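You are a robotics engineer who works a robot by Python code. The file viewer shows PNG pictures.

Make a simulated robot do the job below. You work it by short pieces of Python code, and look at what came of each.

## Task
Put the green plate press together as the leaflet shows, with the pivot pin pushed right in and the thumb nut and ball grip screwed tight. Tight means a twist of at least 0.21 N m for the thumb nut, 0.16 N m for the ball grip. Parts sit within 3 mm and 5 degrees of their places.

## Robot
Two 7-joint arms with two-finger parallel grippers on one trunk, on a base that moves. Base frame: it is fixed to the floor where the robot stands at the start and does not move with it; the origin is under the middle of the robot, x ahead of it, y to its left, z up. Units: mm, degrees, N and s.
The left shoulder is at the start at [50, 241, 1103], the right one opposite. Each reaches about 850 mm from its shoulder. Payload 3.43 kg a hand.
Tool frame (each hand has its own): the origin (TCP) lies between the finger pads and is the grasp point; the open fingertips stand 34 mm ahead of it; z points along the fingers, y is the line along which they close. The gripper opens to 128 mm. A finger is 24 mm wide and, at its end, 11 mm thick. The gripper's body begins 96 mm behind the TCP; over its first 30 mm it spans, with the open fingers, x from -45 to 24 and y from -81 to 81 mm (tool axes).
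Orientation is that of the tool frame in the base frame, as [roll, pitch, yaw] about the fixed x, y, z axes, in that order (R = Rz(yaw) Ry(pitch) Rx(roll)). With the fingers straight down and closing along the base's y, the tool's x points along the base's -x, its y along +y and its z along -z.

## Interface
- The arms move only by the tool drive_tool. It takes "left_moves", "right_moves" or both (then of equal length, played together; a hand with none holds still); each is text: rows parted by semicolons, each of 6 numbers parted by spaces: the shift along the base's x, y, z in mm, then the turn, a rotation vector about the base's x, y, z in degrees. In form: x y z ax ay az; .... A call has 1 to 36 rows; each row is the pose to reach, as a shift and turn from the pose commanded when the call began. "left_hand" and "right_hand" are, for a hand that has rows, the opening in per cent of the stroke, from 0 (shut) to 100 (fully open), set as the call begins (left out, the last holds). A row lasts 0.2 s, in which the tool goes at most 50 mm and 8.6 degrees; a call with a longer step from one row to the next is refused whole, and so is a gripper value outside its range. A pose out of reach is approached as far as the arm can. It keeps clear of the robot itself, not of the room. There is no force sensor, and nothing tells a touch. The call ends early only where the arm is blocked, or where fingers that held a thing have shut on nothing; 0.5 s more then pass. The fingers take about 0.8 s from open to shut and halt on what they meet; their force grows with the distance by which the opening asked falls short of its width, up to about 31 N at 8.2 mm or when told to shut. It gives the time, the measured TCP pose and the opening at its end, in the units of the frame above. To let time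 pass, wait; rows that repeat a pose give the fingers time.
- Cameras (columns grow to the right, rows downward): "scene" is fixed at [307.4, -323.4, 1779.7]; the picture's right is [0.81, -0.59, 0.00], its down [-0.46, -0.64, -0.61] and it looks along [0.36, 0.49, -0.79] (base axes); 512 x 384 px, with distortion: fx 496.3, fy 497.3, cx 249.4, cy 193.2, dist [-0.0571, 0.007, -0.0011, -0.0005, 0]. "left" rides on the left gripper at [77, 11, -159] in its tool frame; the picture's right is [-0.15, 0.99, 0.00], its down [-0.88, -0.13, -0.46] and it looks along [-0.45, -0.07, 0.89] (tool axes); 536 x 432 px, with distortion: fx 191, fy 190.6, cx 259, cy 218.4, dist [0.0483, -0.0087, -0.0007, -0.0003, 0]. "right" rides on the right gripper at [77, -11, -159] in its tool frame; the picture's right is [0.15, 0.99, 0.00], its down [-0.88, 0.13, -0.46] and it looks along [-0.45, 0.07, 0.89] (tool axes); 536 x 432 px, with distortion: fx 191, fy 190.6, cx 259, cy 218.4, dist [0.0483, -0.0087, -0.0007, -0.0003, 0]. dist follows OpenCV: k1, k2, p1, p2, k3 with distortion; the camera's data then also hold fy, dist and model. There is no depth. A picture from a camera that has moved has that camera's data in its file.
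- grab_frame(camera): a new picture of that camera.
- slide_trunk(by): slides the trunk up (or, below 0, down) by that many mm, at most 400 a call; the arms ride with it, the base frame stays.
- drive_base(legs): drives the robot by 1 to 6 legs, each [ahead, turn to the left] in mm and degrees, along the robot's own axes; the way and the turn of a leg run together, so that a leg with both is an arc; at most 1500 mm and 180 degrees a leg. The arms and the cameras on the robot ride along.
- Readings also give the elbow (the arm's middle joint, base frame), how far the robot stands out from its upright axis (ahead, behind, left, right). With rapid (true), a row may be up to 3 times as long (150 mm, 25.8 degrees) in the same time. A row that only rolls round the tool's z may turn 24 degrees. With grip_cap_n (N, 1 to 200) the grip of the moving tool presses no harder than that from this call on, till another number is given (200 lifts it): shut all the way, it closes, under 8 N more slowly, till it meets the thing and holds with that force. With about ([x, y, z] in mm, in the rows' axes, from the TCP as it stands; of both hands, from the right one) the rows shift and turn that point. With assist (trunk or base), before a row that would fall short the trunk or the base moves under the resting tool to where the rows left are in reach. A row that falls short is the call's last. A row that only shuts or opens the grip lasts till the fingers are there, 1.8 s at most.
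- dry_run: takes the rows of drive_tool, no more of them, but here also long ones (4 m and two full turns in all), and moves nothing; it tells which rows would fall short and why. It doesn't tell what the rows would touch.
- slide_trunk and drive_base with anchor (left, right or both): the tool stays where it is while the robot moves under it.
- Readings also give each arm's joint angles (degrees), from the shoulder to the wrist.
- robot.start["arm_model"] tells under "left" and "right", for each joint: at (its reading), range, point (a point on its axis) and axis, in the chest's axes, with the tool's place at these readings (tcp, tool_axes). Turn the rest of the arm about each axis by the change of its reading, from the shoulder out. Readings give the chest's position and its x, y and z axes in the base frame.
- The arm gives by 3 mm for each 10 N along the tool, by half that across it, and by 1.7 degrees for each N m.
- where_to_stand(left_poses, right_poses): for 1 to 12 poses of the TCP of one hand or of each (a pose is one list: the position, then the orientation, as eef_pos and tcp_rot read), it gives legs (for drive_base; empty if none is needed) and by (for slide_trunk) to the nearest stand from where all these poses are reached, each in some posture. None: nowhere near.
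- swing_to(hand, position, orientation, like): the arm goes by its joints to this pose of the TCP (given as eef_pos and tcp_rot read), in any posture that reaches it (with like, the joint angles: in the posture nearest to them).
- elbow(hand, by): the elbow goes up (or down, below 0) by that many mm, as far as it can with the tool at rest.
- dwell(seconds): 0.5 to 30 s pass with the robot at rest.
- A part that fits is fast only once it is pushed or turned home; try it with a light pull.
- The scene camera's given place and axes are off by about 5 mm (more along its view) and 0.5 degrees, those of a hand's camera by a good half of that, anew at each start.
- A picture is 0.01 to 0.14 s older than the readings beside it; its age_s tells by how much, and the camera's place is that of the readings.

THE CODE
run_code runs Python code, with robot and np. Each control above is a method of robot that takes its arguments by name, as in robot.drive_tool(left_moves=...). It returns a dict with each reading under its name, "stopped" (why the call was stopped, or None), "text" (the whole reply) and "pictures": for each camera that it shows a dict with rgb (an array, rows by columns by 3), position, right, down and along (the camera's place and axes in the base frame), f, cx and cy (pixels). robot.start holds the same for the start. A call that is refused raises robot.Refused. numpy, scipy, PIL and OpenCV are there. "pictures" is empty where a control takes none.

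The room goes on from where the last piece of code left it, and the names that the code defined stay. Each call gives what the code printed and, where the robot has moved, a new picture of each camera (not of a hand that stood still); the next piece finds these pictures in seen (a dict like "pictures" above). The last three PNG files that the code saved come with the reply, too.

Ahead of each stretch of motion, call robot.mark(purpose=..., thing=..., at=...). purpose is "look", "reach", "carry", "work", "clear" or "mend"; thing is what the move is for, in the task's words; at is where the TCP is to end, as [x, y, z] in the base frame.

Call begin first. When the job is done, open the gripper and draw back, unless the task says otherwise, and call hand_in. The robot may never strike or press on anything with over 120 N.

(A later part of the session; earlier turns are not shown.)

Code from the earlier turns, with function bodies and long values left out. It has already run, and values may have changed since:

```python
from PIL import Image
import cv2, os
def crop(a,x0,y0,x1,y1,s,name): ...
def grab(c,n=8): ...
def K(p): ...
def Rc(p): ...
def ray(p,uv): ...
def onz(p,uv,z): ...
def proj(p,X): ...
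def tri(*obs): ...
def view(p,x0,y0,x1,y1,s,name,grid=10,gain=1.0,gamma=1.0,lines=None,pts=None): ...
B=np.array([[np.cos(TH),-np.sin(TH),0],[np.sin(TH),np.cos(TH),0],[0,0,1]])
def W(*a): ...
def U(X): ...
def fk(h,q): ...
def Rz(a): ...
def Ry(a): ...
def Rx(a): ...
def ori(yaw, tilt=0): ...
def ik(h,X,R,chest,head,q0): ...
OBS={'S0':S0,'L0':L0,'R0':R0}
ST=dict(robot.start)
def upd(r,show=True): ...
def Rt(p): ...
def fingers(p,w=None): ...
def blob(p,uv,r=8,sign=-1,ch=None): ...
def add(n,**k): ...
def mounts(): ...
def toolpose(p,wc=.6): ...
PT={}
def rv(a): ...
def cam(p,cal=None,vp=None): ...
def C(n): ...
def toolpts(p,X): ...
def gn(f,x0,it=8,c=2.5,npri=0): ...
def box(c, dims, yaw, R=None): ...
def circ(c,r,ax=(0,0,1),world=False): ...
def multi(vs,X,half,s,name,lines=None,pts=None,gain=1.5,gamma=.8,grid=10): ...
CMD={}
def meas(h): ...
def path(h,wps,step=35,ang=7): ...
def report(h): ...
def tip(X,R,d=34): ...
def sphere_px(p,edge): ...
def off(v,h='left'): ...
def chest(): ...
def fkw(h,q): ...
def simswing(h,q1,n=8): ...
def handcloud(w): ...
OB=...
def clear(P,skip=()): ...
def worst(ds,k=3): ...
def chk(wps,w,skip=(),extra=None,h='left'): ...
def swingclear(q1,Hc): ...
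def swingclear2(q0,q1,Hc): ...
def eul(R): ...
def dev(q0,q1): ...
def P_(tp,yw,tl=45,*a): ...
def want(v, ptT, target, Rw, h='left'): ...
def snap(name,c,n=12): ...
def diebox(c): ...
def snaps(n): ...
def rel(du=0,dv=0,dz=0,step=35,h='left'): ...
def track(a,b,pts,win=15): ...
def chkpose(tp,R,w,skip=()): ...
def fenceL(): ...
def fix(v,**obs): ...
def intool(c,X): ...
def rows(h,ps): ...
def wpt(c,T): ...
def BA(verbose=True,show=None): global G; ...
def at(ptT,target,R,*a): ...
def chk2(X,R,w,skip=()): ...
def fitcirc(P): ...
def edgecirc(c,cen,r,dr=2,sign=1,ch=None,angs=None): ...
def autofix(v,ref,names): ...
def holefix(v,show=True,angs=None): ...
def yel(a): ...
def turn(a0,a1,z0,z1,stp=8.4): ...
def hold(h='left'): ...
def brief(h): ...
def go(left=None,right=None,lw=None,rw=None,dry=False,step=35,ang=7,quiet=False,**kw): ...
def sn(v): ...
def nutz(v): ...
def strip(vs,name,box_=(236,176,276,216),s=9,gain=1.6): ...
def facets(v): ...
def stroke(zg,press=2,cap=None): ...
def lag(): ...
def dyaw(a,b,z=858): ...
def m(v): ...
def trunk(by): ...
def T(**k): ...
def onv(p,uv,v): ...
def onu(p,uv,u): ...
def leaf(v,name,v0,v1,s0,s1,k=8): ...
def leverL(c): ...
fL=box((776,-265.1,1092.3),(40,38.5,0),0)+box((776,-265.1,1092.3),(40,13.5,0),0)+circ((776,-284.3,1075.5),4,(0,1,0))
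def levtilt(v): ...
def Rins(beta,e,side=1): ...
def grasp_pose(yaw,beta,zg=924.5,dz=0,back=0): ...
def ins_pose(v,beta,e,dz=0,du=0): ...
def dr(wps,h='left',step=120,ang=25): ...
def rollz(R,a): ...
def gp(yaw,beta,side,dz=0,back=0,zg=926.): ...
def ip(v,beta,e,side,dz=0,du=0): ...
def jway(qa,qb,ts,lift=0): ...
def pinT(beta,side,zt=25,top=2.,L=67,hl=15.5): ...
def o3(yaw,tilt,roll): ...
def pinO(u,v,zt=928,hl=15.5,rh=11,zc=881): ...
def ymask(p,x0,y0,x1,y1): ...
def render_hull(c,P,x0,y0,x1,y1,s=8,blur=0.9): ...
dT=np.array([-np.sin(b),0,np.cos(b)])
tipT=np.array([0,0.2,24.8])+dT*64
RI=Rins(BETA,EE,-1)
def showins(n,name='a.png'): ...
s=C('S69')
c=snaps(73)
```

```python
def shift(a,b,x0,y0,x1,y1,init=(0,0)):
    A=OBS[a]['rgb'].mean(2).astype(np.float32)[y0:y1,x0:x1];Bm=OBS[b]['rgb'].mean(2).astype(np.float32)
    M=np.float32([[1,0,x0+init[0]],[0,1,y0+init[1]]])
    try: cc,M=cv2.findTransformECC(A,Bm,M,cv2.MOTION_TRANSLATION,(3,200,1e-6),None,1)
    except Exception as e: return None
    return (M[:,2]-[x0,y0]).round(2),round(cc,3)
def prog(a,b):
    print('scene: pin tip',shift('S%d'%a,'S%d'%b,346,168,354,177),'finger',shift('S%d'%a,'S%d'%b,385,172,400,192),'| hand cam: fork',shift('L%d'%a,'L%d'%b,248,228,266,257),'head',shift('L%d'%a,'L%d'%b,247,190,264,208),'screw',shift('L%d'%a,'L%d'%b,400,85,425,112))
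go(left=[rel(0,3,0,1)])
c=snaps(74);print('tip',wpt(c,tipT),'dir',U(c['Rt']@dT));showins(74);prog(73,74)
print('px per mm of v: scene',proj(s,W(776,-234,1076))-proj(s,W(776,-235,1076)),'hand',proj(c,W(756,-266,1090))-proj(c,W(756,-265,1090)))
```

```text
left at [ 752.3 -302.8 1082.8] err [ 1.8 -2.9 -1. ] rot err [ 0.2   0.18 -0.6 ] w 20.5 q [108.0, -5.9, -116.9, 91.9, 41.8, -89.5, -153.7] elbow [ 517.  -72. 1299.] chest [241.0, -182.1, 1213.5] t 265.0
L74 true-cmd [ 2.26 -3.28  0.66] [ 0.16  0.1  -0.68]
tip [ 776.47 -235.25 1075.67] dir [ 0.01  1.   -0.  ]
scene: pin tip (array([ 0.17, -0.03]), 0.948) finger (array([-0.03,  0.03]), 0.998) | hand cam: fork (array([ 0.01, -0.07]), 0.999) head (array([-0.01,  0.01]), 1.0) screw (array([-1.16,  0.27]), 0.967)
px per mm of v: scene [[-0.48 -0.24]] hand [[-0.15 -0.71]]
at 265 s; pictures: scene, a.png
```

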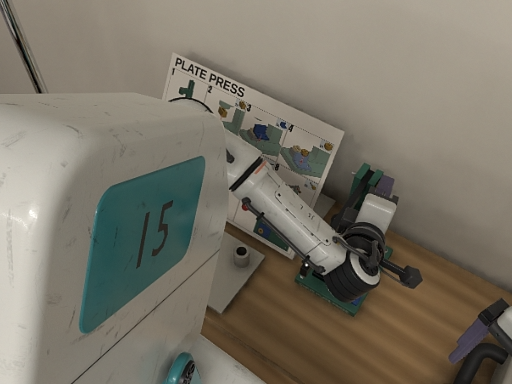

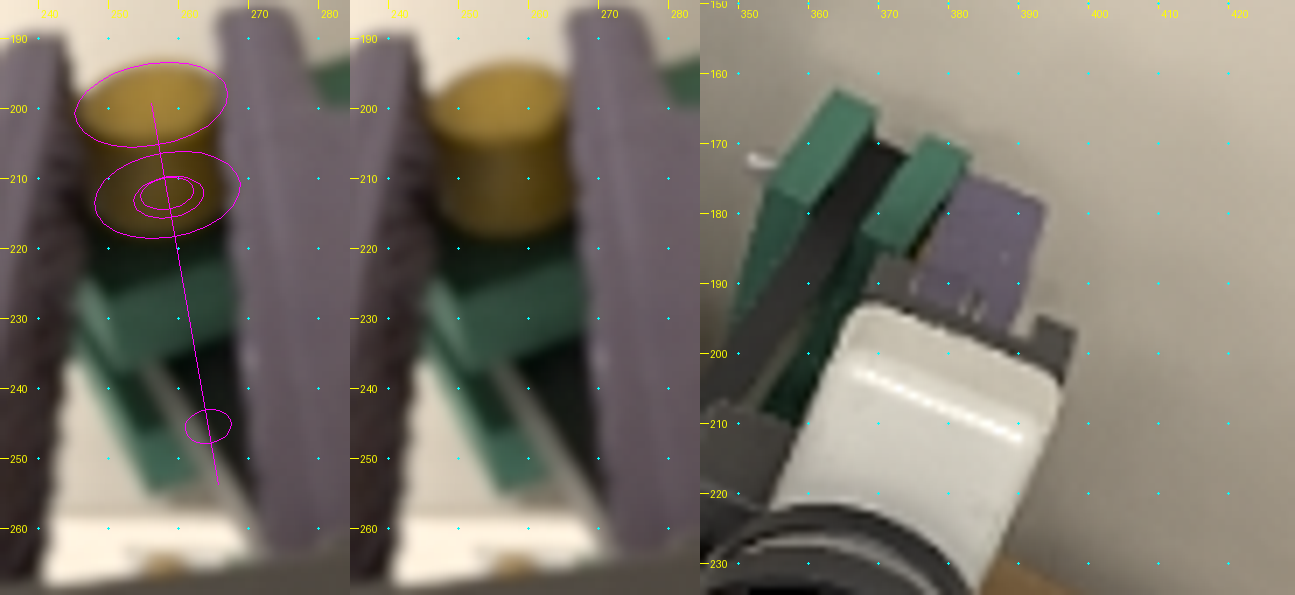

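```python
go(left=[rel(0,-5.7,0,1.5)])
c=snaps(75);print('tip',wpt(c,tipT),'dir',U(c['Rt']@dT));showins(75);prog(74,75);prog(73,75)
```

```text
left at [ 752.8 -305.2 1082.6] err [ 2.2  0.5 -1.2] rot err [ 0.35 -0.1  -0.01] w 20.5 q [107.6, -6.9, -116.9, 90.6, 42.0, -90.0, -153.9] elbow [ 519.  -77. 1299.] chest [241.5, -181.4, 1214.7] t 266.8
L75 true-cmd [2.69 0.76 0.04] [ 0.31 -0.1  -0.05]
tip [ 776.19 -236.63 1075.3 ] dir [0. 1. 0.]
scene: pin tip (array([-0.93, -0.74]), 0.513) finger (array([1.06, 0.48]), 0.991) | hand cam: fork (array([0.26, 1.21]), 0.996) head (array([-0.01, -0.01]), 1.0) screw (array([0.88, 1.36]), 0.99)
scene: pin tip (array([0.99, 0.32]), 0.757) finger (array([1.04, 0.45]), 0.992) | hand cam: fork (array([0.31, 1.2 ]), 0.997) head (array([-0.03,  0.  ]), 1.0) screw (array([-0.3 ,  1.59]), 0.98)
at 267 s; pictures: scene, a.png
```

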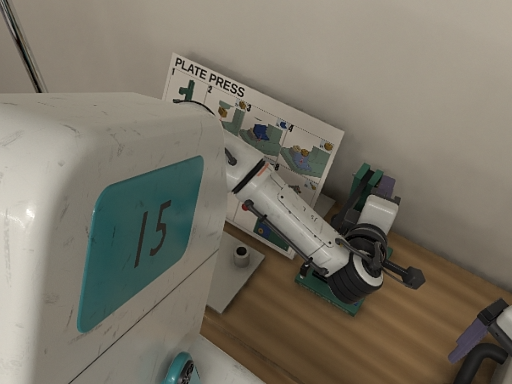

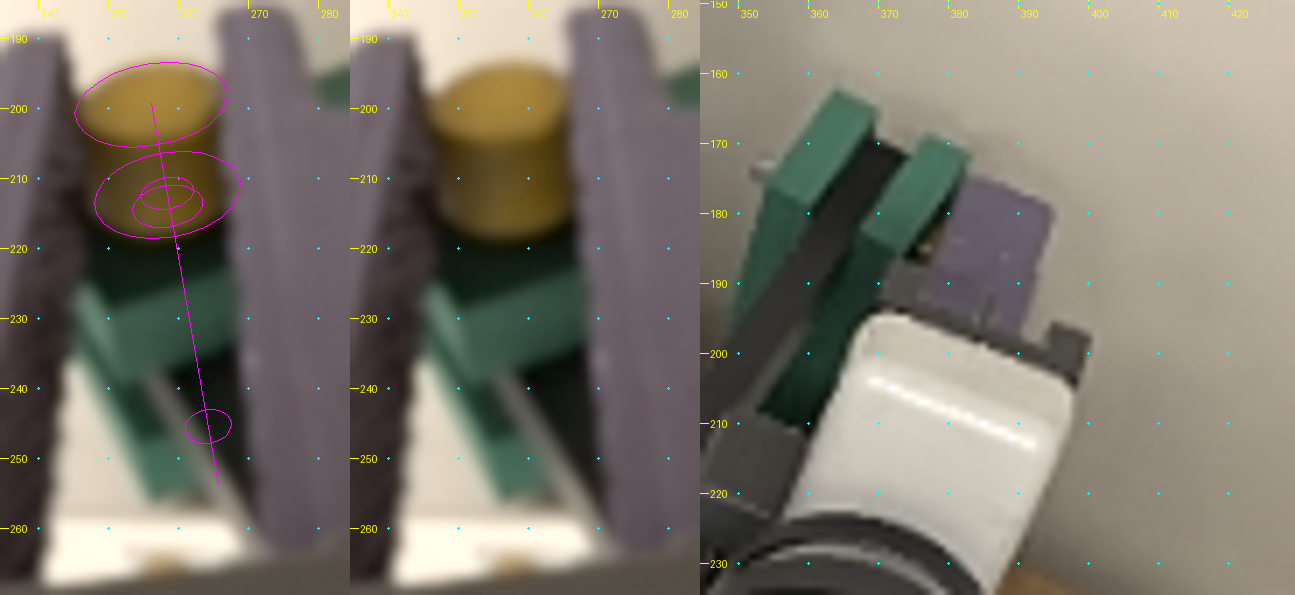

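```python
ims=[]
for n in (69,72,74,75):
    c_=C('L%d'%n);s_=C('S%d'%n);u0,v0=proj(s_,toolpts(c_,[(-12,0,25)]))[0].round().astype(int)
    pl=[toolpts(c_,x) for x in pinT(80,-1,zt=24.8,top=2,L=66,hl=16)][1:2]
    fl=[toolpts(c_,[(-12,-21,-10),(-12,-21,34),(12,-21,34),(12,-21,-10)])]
    col=[]
    for L in (None,pl+fl):
        view(s_,u0-16,v0-18,u0+16,v0+14,11,'/tmp/t.bmp',gain=1.8,gamma=.8,lines=L);col.append(np.array(Image.open('/tmp/t.bmp')))
    ims.append(np.vstack(col))
Image.fromarray(np.hstack(ims)).save('a.png')
view(C('L64'),425,175,535,265,10,'b.png',gain=1.5,gamma=.8,grid=0)
view(C('L63'),305,80,405,200,9,'c.png',gain=1.6,gamma=.9,grid=0)
```

```text
at 267 s; pictures: a.png, b.png, c.png
```

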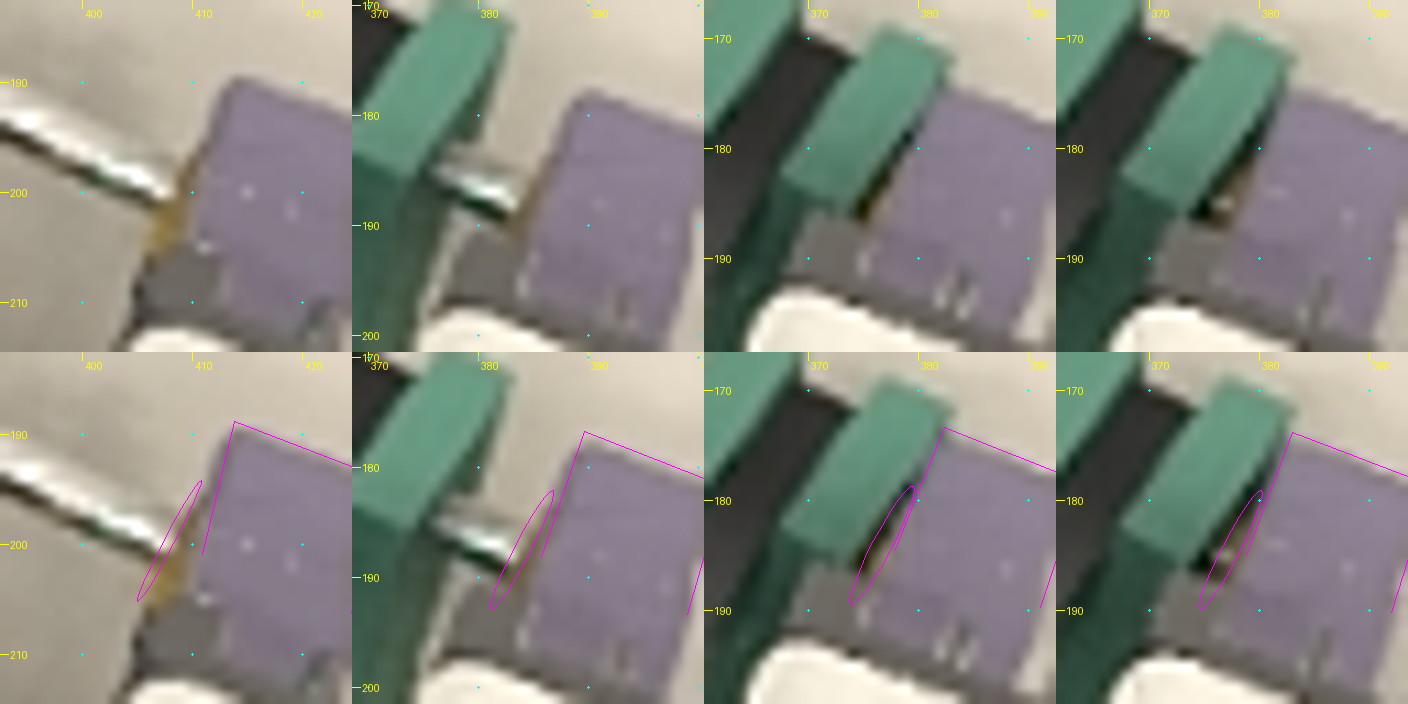

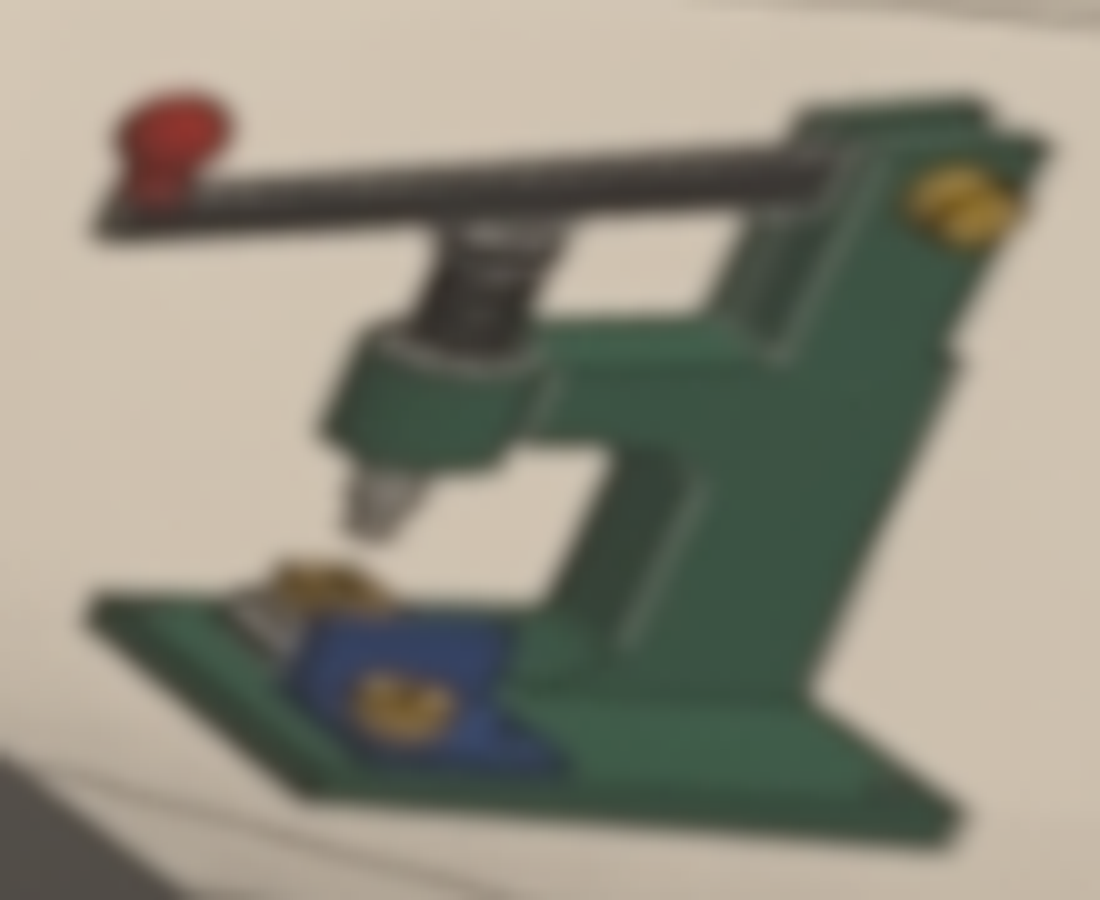

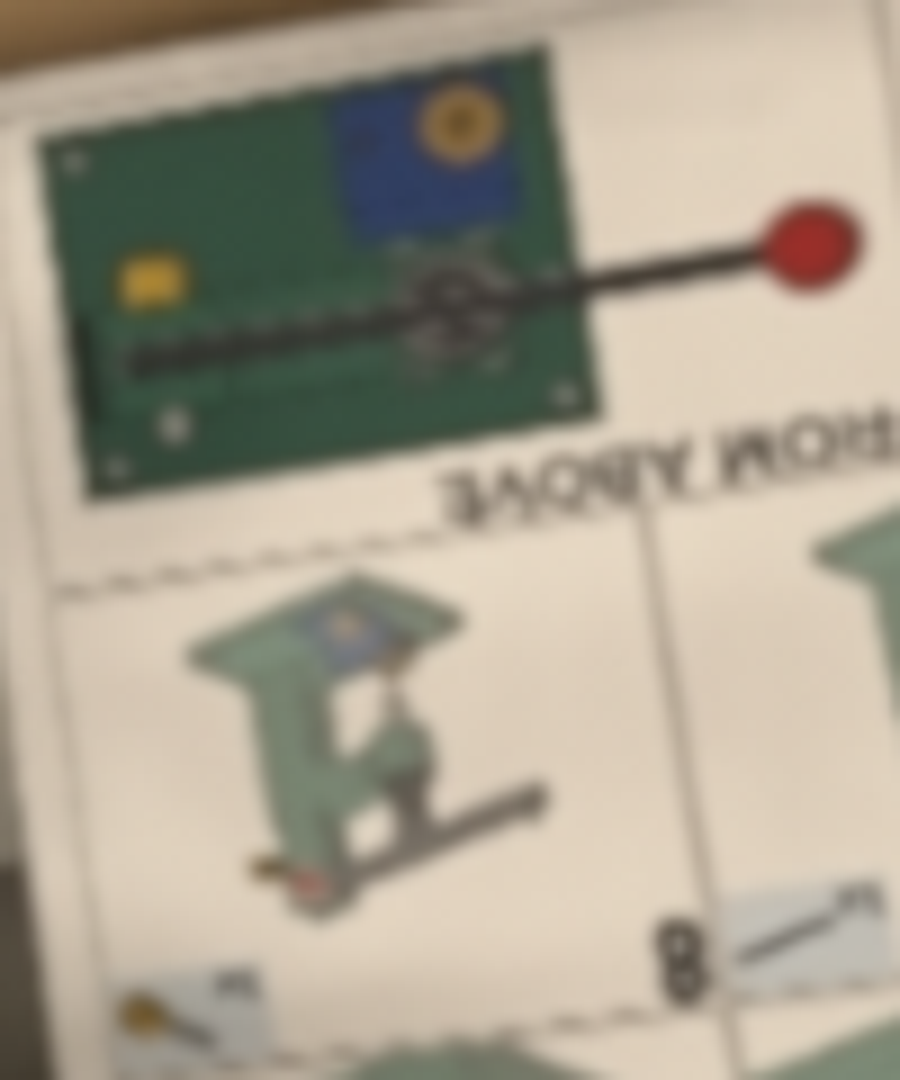

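```python
robot.mark(purpose='work',thing='pivot pin',at=list(CMD['left'][0]))
go(left=[hold()],lw=28,quiet=True)
go(left=[rel(0,-5,0.6)],quiet=True)
go(left=[hold()],lw=0,quiet=True)
c=snaps(76);prog(75,76)
go(left=[rel(0,4.5,0,1.5)])
c=snaps(77);prog(76,77);showins(77)
ims=[]
for n in (74,75,76,77):
    view(C('S%d'%n),343,160,403,200,11,'/tmp/t.bmp',gain=1.8,gamma=.8);ims.append(np.array(Image.open('/tmp/t.bmp')))
Image.fromarray(np.vstack([np.hstack(ims[:2]),np.hstack(ims[2:])])).save('b.png')
```

```text
err [ 2.1  0.5 -1.2] rot [ 0.35 -0.1  -0.11] w 28.7 j7 -153.9 t 267.7
  err [ 0.4 -0.3  0. ] rot [ 0.12  0.06 -0.2 ] w 28.7 j7 -154.2 t 268.3
  err [ 0.1 -0.3  0.1] rot [ 0.15 -0.13 -0.01] w 20.5 j7 -154.3 t 269.1
L76 true-cmd [ 1.03 -0.43  0.87] [ 0.25 -0.1  -0.05]
scene: pin tip (array([-0.24, -0.08]), 0.97) finger (array([2.99, 1.53]), 0.99) | hand cam: fork (array([1.09, 2.3 ]), 0.987) head (array([0.76, 4.12]), 0.978) screw (array([-1.95,  5.51]), 0.991)
left at [ 751.6 -309.1 1084.5] err [ 1.  -2.9  0.1] rot err [ 0.23 -0.02 -0.31] w 20.5 q [107.7, -7.2, -116.7, 90.4, 42.1, -89.9, -154.1] elbow [ 515.  -80. 1299.] chest [241.4, -181.8, 1214.7] t 269.9
L77 true-cmd [ 1.41 -2.97  0.91] [ 0.22 -0.06 -0.29]
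scene: pin tip (array([0.51, 0.25]), 0.673) finger (array([-1.3 , -0.67]), 0.99) | hand cam: fork (array([-0.35, -1.49]), 0.998) head (array([ 0.02, -0.02]), 1.0) screw (array([ 0.48, -1.96]), 0.993)
at 270 s; pictures: scene, left, a.png, b.png
```

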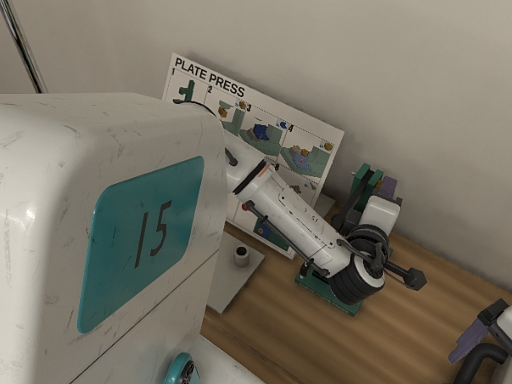

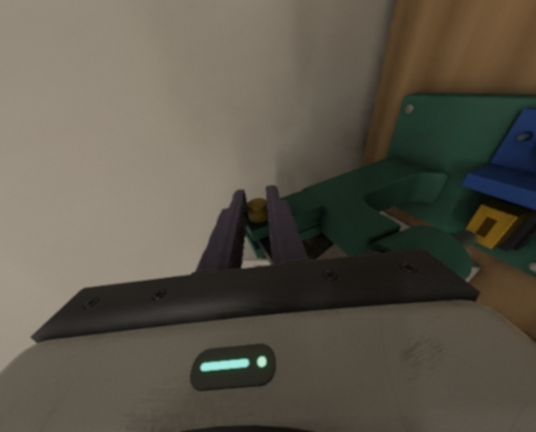

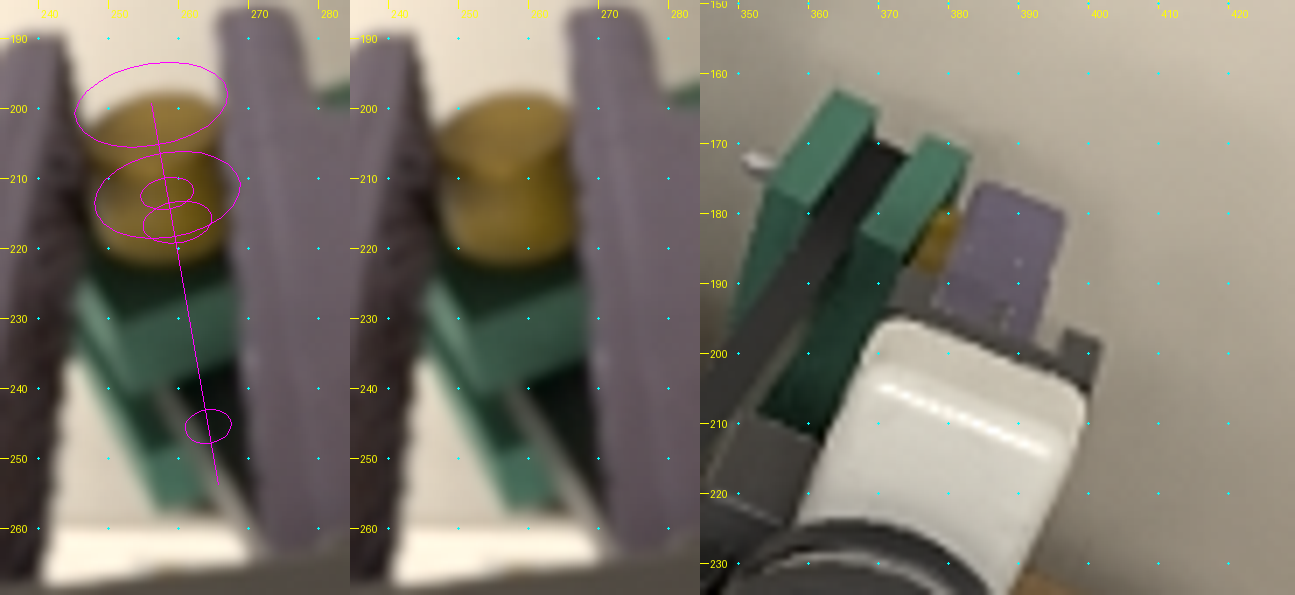

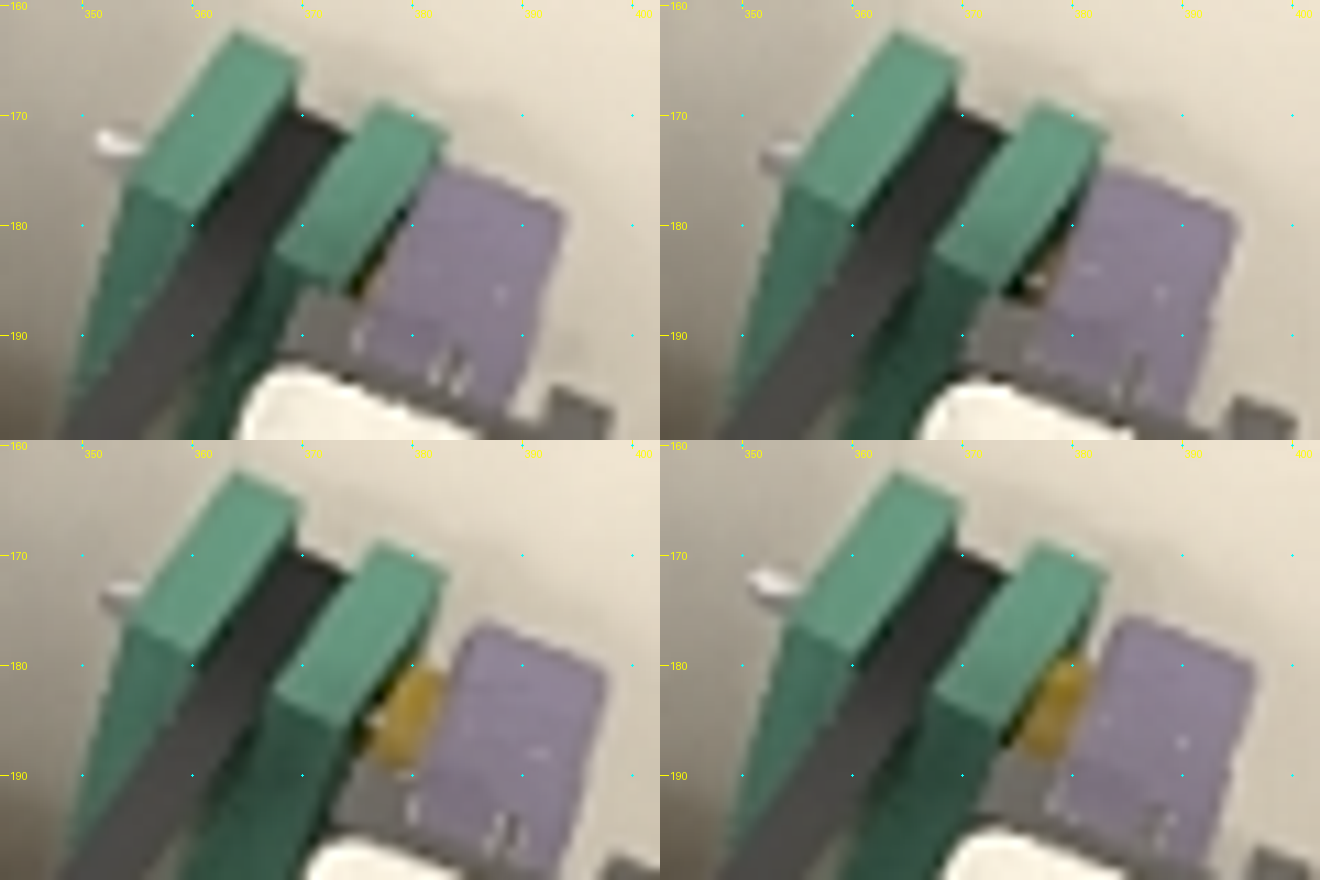

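```python
go(left=[rel(0,2.3,0,1.2)])
c=snaps(78);prog(77,78)
go(left=[rel(0,-5.4,0,1.5)])
c=snaps(79);prog(78,79);prog(76,79)
ims=[]
for n in (76,77,78,79):
    view(C('S%d'%n),343,160,403,200,11,'/tmp/t.bmp',gain=1.8,gamma=.8);ims.append(np.array(Image.open('/tmp/t.bmp')))
Image.fromarray(np.vstack([np.hstack(ims[:2]),np.hstack(ims[2:])])).save('b.png')
```

```text
left at [ 751.4 -308.8 1084.4] err [ 0.8 -4.9  0. ] rot err [ 0.26 -0.22 -0.82] w 20.5 q [107.7, -6.8, -116.8, 90.9, 41.7, -89.7, -153.9] elbow [ 515.  -76. 1300.] chest [241.8, -181.1, 1214.3] t 270.5
L78 true-cmd [ 1.01 -5.01  1.02] [ 0.24 -0.15 -0.76]
scene: pin tip (array([-0.11, -0.19]), 0.973) finger (array([-0.09,  0.01]), 0.996) | hand cam: fork (array([-0.14, -0.23]), 0.998) head (array([ 0.02, -0.02]), 1.0) screw (array([0.06, 0.07]), 0.997)
left at [ 751.6 -309.1 1084.4] err [1.  0.2 0. ] rot err [ 0.23 -0.02 -0.21] w 20.5 q [107.6, -7.3, -116.7, 90.2, 42.2, -90.0, -154.1] elbow [ 514.  -80. 1298.] chest [241.8, -181.8, 1213.8] t 271.4
L79 true-cmd [ 1.16 -0.17  0.53] [ 0.23  0.01 -0.21]
scene: pin tip (array([0.13, 0.16]), 0.979) finger (array([0.07, 0.02]), 0.997) | hand cam: fork (array([0.02, 0.05]), 0.998) head (array([-0.01,  0.02]), 1.0) screw (array([-0.16, -0.04]), 0.998)
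scene: pin tip (array([0.49, 0.27]), 0.668) finger (array([-1.31, -0.66]), 0.989) | hand cam: fork (array([-0.42, -1.55]), 0.998) head (array([ 0.04, -0.02]), 1.0) screw (array([ 0.4 , -1.92]), 0.993)
at 271 s; pictures: scene, b.png
```

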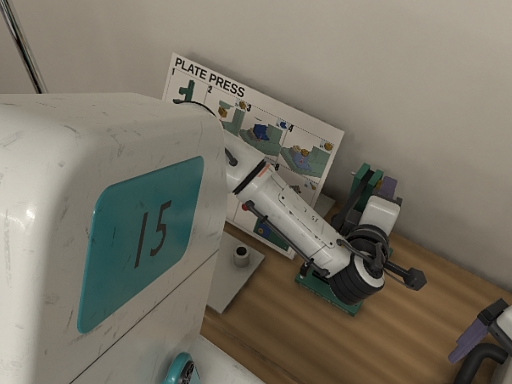

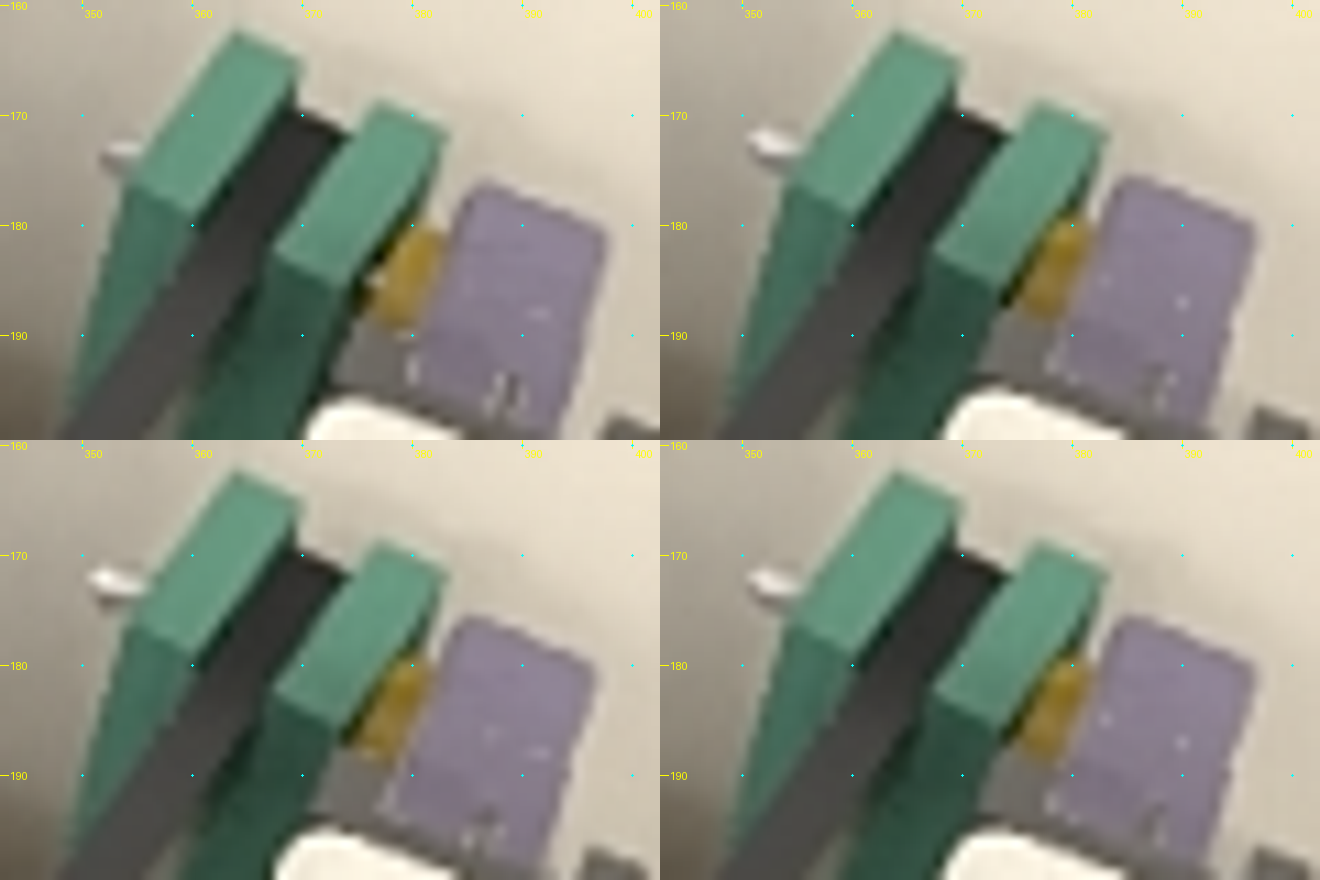

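```python
go(left=[rel(0,-1.3,0,1.5)])
c=snaps(80);prog(79,80)
```

```text
left at [ 751.6 -309.3 1083. ] err [ 1.1  1.3 -1.4] rot err [ 0.26 -0.21 -0.02] w 20.5 q [107.5, -7.7, -116.7, 89.6, 42.2, -90.1, -154.2] elbow [ 516.  -83. 1293.] chest [241.6, -181.6, 1213.8] t 272.0
L80 true-cmd [1.55 0.33 0.63] [ 0.33 -0.15 -0.  ]
scene: pin tip None finger (array([0.75, 0.31]), 0.99) | hand cam: fork (array([0.04, 0.8 ]), 0.996) head (array([-0.02,  0.03]), 1.0) screw (array([0.53, 0.6 ]), 0.994)
at 272 s; pictures: scene
```

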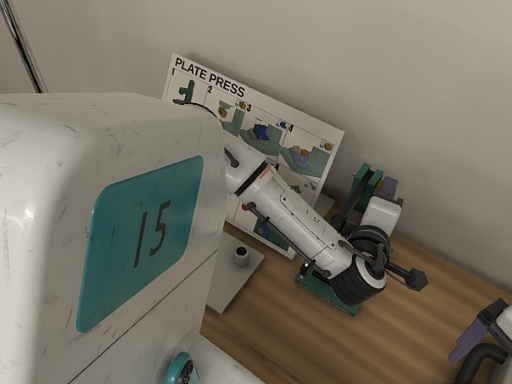

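```python
print(U(PT['lf_pin']))
nrm=np.array([-263,0,150.]);nrm/=np.linalg.norm(nrm)
def onleaf(p,uv):
    o,d=ray(p,uv);o,d=U(o),U(d);return o+d*((np.array([671,0,852])-o)@nrm)/(d@nrm)
P8=onleaf(C('L63'),(341,176));print(P8)
cand=[]
for k in OBS:
    if k[0] in 'LRN':
        cc=C(k);uv=proj(cc,W(P8))[0];dv=W(P8)-cc['position'];d=np.linalg.norm(dv)
        if 15<uv[0]<520 and 15<uv[1]<250 and dv@cc['along']>0.5*d: cand.append((round(d),k,uv.round()))
cand.sort(key=lambda x:x[0]);print(cand[:12])
up_=np.array([150,0,263.]);up_/=np.linalg.norm(up_)
def rect(k,P,hw=60,hh=55,s=4):
    a,b=np.meshgrid(np.arange(-hw,hw,1/s),np.arange(-hh,hh,1/s));X=P+a[...,None]*np.array([0,-1.,0])-b[...,None]*up_
    uv=proj(C(k),X.reshape(-1,3)@B.T).reshape(a.shape+(2,)).astype(np.float32)
    im=cv2.remap(OBS[k]['rgb'].astype(np.float32),uv[...,0],uv[...,1],cv2.INTER_CUBIC);return np.clip(im*230/np.percentile(im,90),0,255).astype(np.uint8)
ks=[x[1] for x in cand[:12:2]]
ims=[rect(k,P8-up_*15,55,45) for k in ks]
Image.fromarray(np.vstack([np.hstack(ims[:3]),np.hstack(ims[3:])])).save('a.png')
ims=[]
for n in (78,80):
    view(C('S%d'%n),345,163,395,197,14,'/tmp/t.bmp',gain=1.8,gamma=.8,lines=circ((776,-284.5,1075.8),11,(0,1,0))+circ((776,-234.5,1075.8),3,(0,1,0))+fL[:1]);ims.append(np.array(Image.open('/tmp/t.bmp')))
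Image.fromarray(np.hstack(ims)).save('b.png')
```

```text
[ 693.18 -151.35  890.32]
[ 746.97 -136.32  985.2 ]
[(307, 'L7', array([442., 184.])), (307, 'L41', array([333., 246.])), (312, 'L40', array([331., 243.])), (318, 'L53', array([330., 241.])), (321, 'L52', array([328., 239.])), (323, 'L8', array([450., 114.])), (332, 'L16', array([351., 247.])), (333, 'L61', array([341., 176.])), (333, 'L62', array([341., 176.])), (333, 'L63', array([341., 176.])), (336, 'L60', array([341., 173.])), (337, 'L42', array([324., 232.]))]
at 272 s; pictures: a.png, b.png
```

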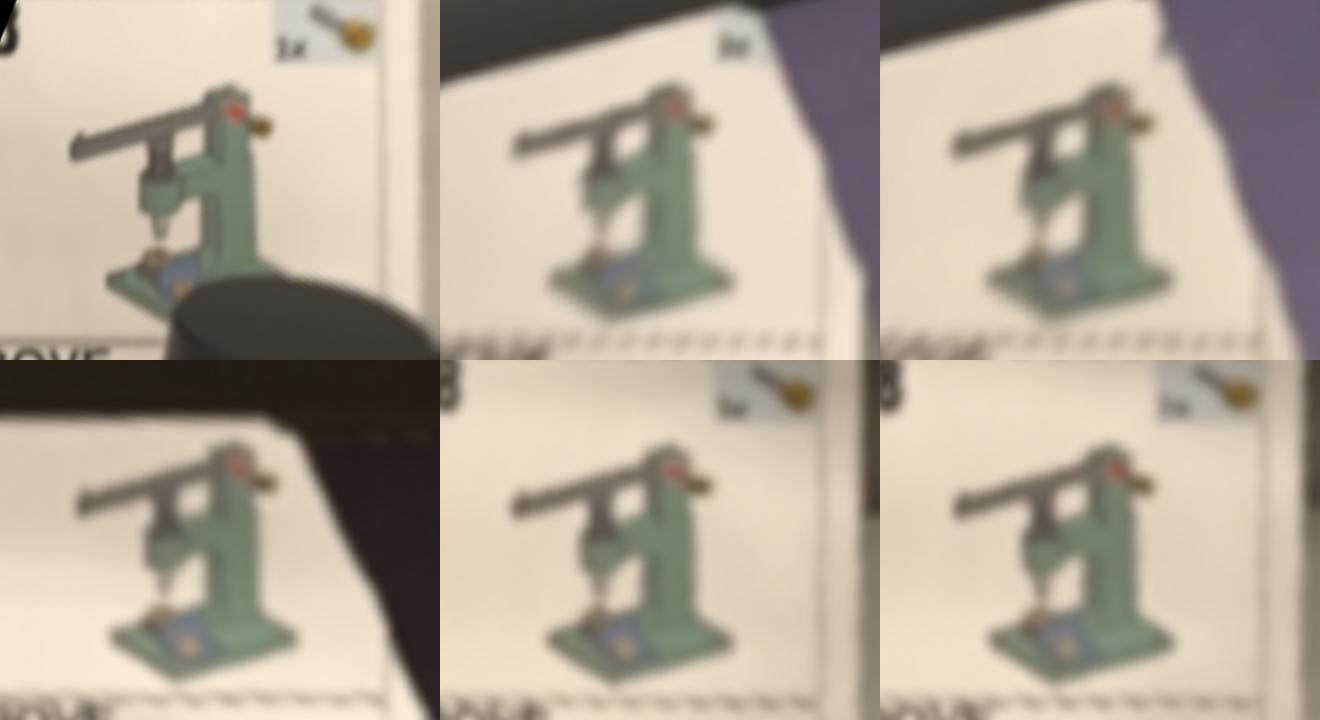

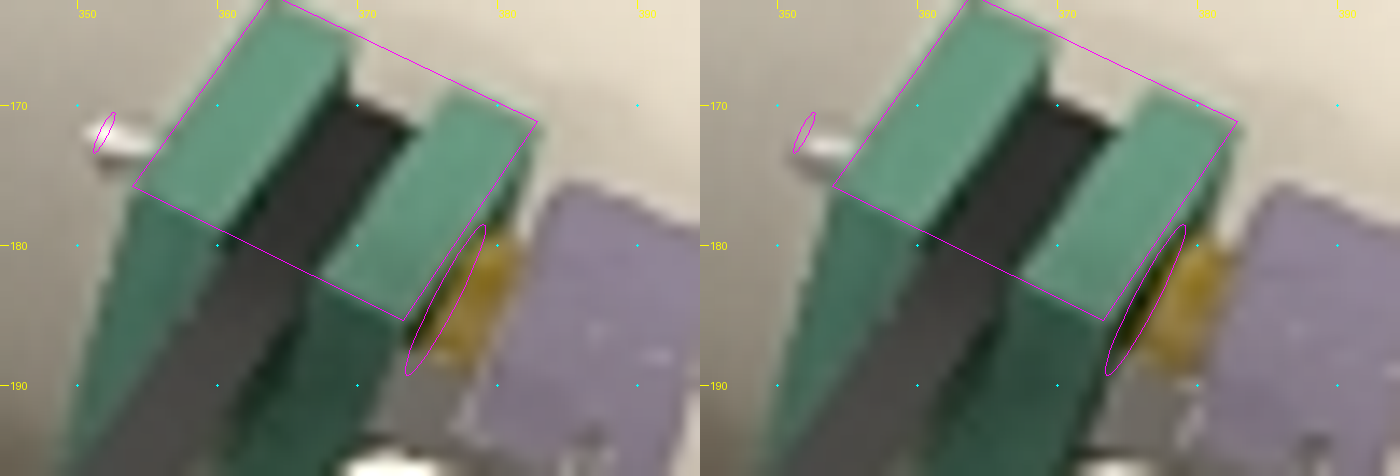

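```python
go(left=[rel(0,8,0,1.6)])
c=snaps(81);prog(78,81)
go(left=[rel(0,-5.4,0,2.7)],quiet=True)
robot.mark(purpose='clear',thing='pivot pin',at=list(CMD['left'][0]-RI[:,2]*30+W(0,-15,0)))
go(left=[hold()],lw=40,quiet=True)
c=snaps(82);prog(81,82)
ims=[]
for n in (78,79,81,82):
    view(C('S%d'%n),343,160,403,200,11,'/tmp/t.bmp',gain=1.8,gamma=.8);ims.append(np.array(Image.open('/tmp/t.bmp')))
Image.fromarray(np.vstack([np.hstack(ims[:2]),np.hstack(ims[2:])])).save('b.png')
qn=np.array(ST['left_joint angles'])
for dzc in (0,16):
  ch,hd=chest();ch=ch+[0,0,dzc]
  for z in (1128,1138,1155,1170):
    q,er,el=ik('left',W(556,-265,z),ori(0,0),ch,hd,np.array([114,13.5,-99,100,84,-82,89.]));print(dzc,z,q.round(),round(er,1),U(el).round())
for yw in (-60,0,60,120,180):
    q,er,el=ik('left',W(535.5,156.6,906),ori(yw,0),*chest(),np.array([100,70,-110,110,60,-82,10.+yw]));print(yw,q.round(),round(er,1),U(el).round(),chk2(W(535.5,156.6,906),ori(yw,0),55,skip=('ball','pin')))
```

```text
left at [ 750.7 -306.8 1084. ] err [ 0.1 -4.2 -0.4] rot err [ 0.13 -0.03 -1.01] w 20.5 q [107.9, -6.5, -116.7, 91.5, 41.6, -89.5, -153.9] elbow [ 516.  -77. 1299.] chest [240.8, -181.4, 1213.6] t 273.2
L81 true-cmd [ 0.95 -5.32  0.47] [ 0.16 -0.11 -1.03]
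scene: pin tip (array([-0.04,  0.01]), 0.996) finger (array([-0.25,  0.26]), 0.993) | hand cam: fork (array([-0.25, -0.22]), 0.999) head (array([ 0.  , -0.01]), 1.0) screw (array([-1.17,  0.18]), 0.995)
  err [ 0.3  0.9 -0.4] rot [ 0.23 -0.02 -0.41] w 20.5 j7 -154.0 t 273.8
  err [0.6 0.4 0.1] rot [ 0.33 -0.    0.09] w 39.3 j7 -154.0 t 274.6
L82 true-cmd [ 1.01 -0.02  0.41] [ 0.31 -0.01  0.14]
scene: pin tip (array([0.37, 0.06]), 0.821) finger (array([ 1.2 , -4.96]), 0.989) | hand cam: fork (array([-0.28, -0.85]), 0.997) head (array([ 1.31, -1.8 ]), 0.992) screw (array([ 1.95, -2.35]), 0.986)
0 1128 [113.  13. -89.  94. 113. -94.  84.] 0.0 [ 506.   30. 1335.]
0 1138 [114.  13. -89.  93. 114. -95.  84.] 0.0 [ 505.   29. 1340.]
0 1155 [116.  13. -88.  92. 115. -97.  83.] 0.0 [ 501.   27. 1348.]
0 1170 [117.  12. -87.  90. 117. -98.  82.] 0.0 [ 498.   25. 1354.]
16 1128 [112.  14. -90.  96. 112. -92.  85.] 0.0 [ 509.   31. 1344.]
16 1138 [113.  13. -90.  95. 113. -93.  84.] 0.0 [ 507.   31. 1348.]
16 1155 [114.  13. -89.  93. 114. -95.  84.] 0.0 [ 504.   29. 1356.]
16 1170 [116.  13. -88.  92. 115. -97.  83.] 0.0 [ 501.   28. 1363.]
-60 [  96.   86. -110.  115.   84.  -77.  -28.] 0.0 [ 277.  294. 1211.] [('bench', 15.0), ('leverholder', 23.4), ('leaflet', 94.1), ('post', 129.0)]
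0 [  96.   86. -110.  115.   84.  -77.   32.] 0.0 [ 277.  294. 1211.] [('bench', 15.0), ('leverholder', 42.7), ('leaflet', 118.1), ('post', 131.8)]
60 [  96.   86. -110.  115.   84.  -77.   92.] 0.0 [ 277.  294. 1211.] [('bench', 15.0), ('leverholder', 15.3), ('leaflet', 94.1), ('post', 159.5)]
120 [  96.   86. -110.  115.   84.  -77.  152.] 0.0 [ 277.  294. 1211.] [('bench', 15.0), ('leverholder', 23.4), ('leaflet', 94.1), ('post', 147.9)]
180 [ 120.   78. -145.   88.  113.  -68.  170.] 117.2 [ 310.  285. 1238.] [('bench', 15.0), ('leverholder', 42.7), ('leaflet', 118.1), ('post', 131.8)]
at 275 s; pictures: scene, left, b.png
```

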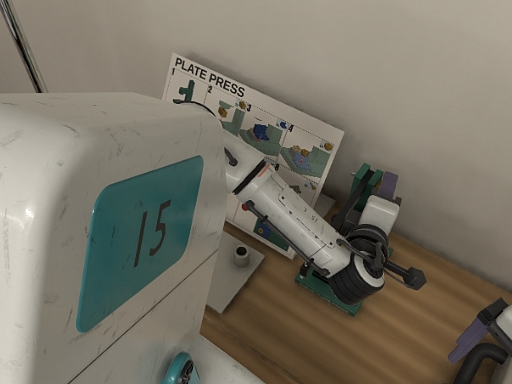

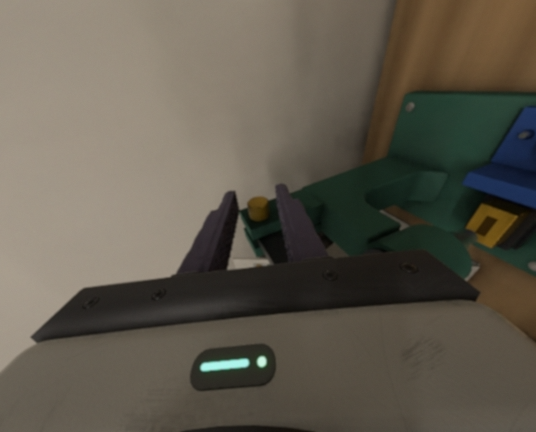

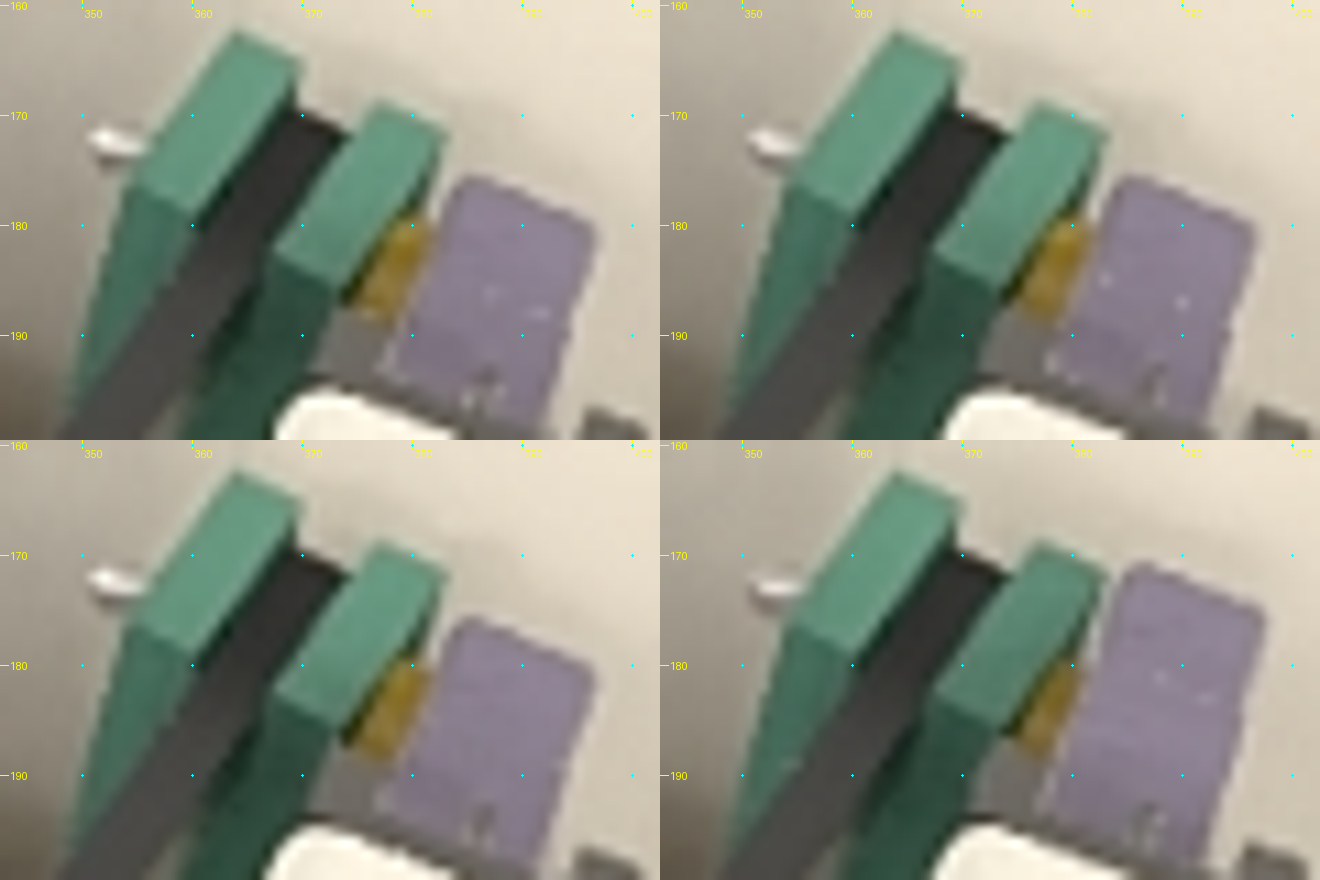

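```python
OB.pop('pin',None);OB['pinhead']=('b',(765,-301,1064.5),(787,-284,1087));OB['cup']=('c',(609,240),12,850,885)
BALL=np.array([535.5,156.6,887.5])
X0=CMD['left'][0]
out2=[(X0-RI[:,2]*24+W(0,-10,0),CMD['left'][1],26),(W(705,-305,1140),o3(10,62,262))]
to_ball=[(W(660,-200,1165),o3(8,45,225)),(W(600,-50,1110),o3(4,24,150)),(W(550,100,1010),o3(0,6,65)),(W(535.5,156.6,950),o3(0,0,20))]
chk(out2+to_ball,40,skip=('pinhead','col'));print([chk2(*p,40) for p in path('left',out2,10,3)][:8])
g=(W(535.5,156.6,905),o3(0,0,20))
back=[(W(535.5,150,960),o3(0,0,15)),(W(545,0,1100),ori(20)),(W(552,-170,1175),ori(55)),(W(556,-265,1160),ori(80))]
print(dr(out2+to_ball,step=48,ang=8.5))
print(dr(out2+to_ball+[g]+back+[(W(556,-265,1132),ori(80)),(W(556,-265,1132),ori(0)),(W(556,-265,1132),ori(-120)),(W(556,-265,1132),ori(-245))],step=150,ang=40))
q=qn
for w in out2+to_ball+[g]+back:
    q,er,el=ik('left',w[0],w[1],*chest(),q);print(U(w[0]).round(),q.round(),round(er,1),U(el).round())
```

```text
clearance [('lev2', 14.1), ('ball', 14.3), ('spring', 25.2), ('neck', 40.4)]
[[('pinhead', 6.6), ('col', 13.1), ('lev2', 26.9), ('spring', 28.3)], [('pinhead', 14.3), ('col', 20.2), ('spring', 33.5), ('lev2', 33.7)], [('col', 18.7), ('pinhead', 19.6), ('lev2', 31.6), ('spring', 33.1)], [('col', 18.5), ('pinhead', 24.2), ('lev2', 29.6), ('spring', 33.8)], [('col', 19.7), ('lev2', 27.6), ('pinhead', 28.1), ('spring', 35.4)], [('col', 22.0), ('lev2', 25.9), ('pinhead', 32.2), ('spring', 39.0)], [('col', 25.6), ('lev2', 25.7), ('pinhead', 38.0), ('spring', 44.3)], [('lev2', 25.7), ('col', 31.1), ('pinhead', 44.8), ('spring', 48.1)]]
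(34, 'every row is in reach')
(28, 'every row is in reach')
[ 728. -322. 1092.] [ 109.  -10. -115.   91.   45.  -93. -153.] 0.0 [ 509.  -93. 1305.]
[ 705. -305. 1140.] [ 115.   -2. -106.   98.   55.  -93. -149.] 0.0 [ 505.  -54. 1339.]
[ 660. -200. 1165.] [ 117.   22.  -94.  115.   71.  -94. -124.] 0.0 [ 490.   77. 1347.]
[ 600.  -50. 1110.] [114.  55. -93. 128.  88. -90. -72.] 0.0 [ 408.  226. 1291.]
[ 550.  100. 1010.] [ 106.   82. -100.  124.   90.  -89.  -22.] 0.0 [ 293.  290. 1226.]
[536. 157. 950.] [  99.   87. -105.  116.   88.  -85.   11.] 0.0 [ 270.  295. 1214.]
[536. 157. 905.] [  94.   86. -108.  115.   84.  -77.   12.] 0.0 [ 277.  294. 1210.]
[536. 150. 960.] [  99.   87. -102.  117.   89.  -86.   18.] 0.0 [ 273.  295. 1215.]
[ 545.   -0. 1100.] [117.  62. -97. 119. 109. -98.  80.] 0.0 [ 380.  246. 1286.]
[ 552. -170. 1175.] [127.  29. -98. 102. 124. -94. 129.] 0.0 [ 454.  113. 1380.]
[ 556. -265. 1160.] [ 129.   12. -103.   91.  128.  -87.  156.] 0.0 [ 468.   22. 1402.]
at 275 s; pictures: scene
```

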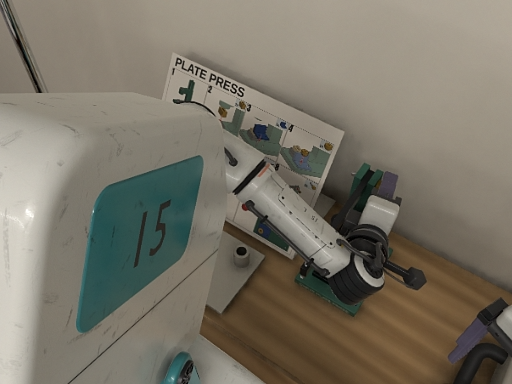

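```python
go(left=out2,step=40,ang=8.3,quiet=True)
robot.mark(purpose='reach',thing='ball grip',at=list(g[0]))
n,t=dr(to_ball,step=48,ang=8.5);print(n,t);assert 'every row' in t
go(left=to_ball,step=48,ang=8.5,lw=52)
c=snaps(83)
u0,v0=proj(c,W(BALL))[0].round().astype(int)
view(c,u0-45,v0-45,u0+45,v0+45,8,'a.png',gain=1.5,gamma=.8,pts=[W(BALL)],lines=circ((535.5,156.6,861),10))
multi(['S83','R83','R64'],(770,-270,1080),30,8,'b.png',gain=1.5,gamma=.8,lines=circ((776,-284.5,1075.8),11,(0,1,0))+circ((776,-300,1075.8),11,(0,1,0)))
multi(['S64','S83','R64','R83'],(660,-265,1080),80,3.5,'c.png',grid=20,gain=1.2)
```

```text
err [-0.4  1.1  1.9] rot [-0.13 -0.07  0.03] w 39.3 j7 -150.4 t 276.4
30 every row is in reach
left at [537.8 157.8 950. ] err [2.3 1.2 0. ] rot err [-0.03 -0.09  0.3 ] w 51.7 q [83.1, 87.2, -87.8, 116.3, 87.6, -85.7, 11.4] elbow [ 272.  294. 1208.] chest [241.5, -181.7, 1212.3] t 282.8
L83 true-cmd [ 1.35  1.11 -0.08] [-0.09 -0.08  0.28]
at 283 s; pictures: scene, left, a.png, b.png, c.png
```

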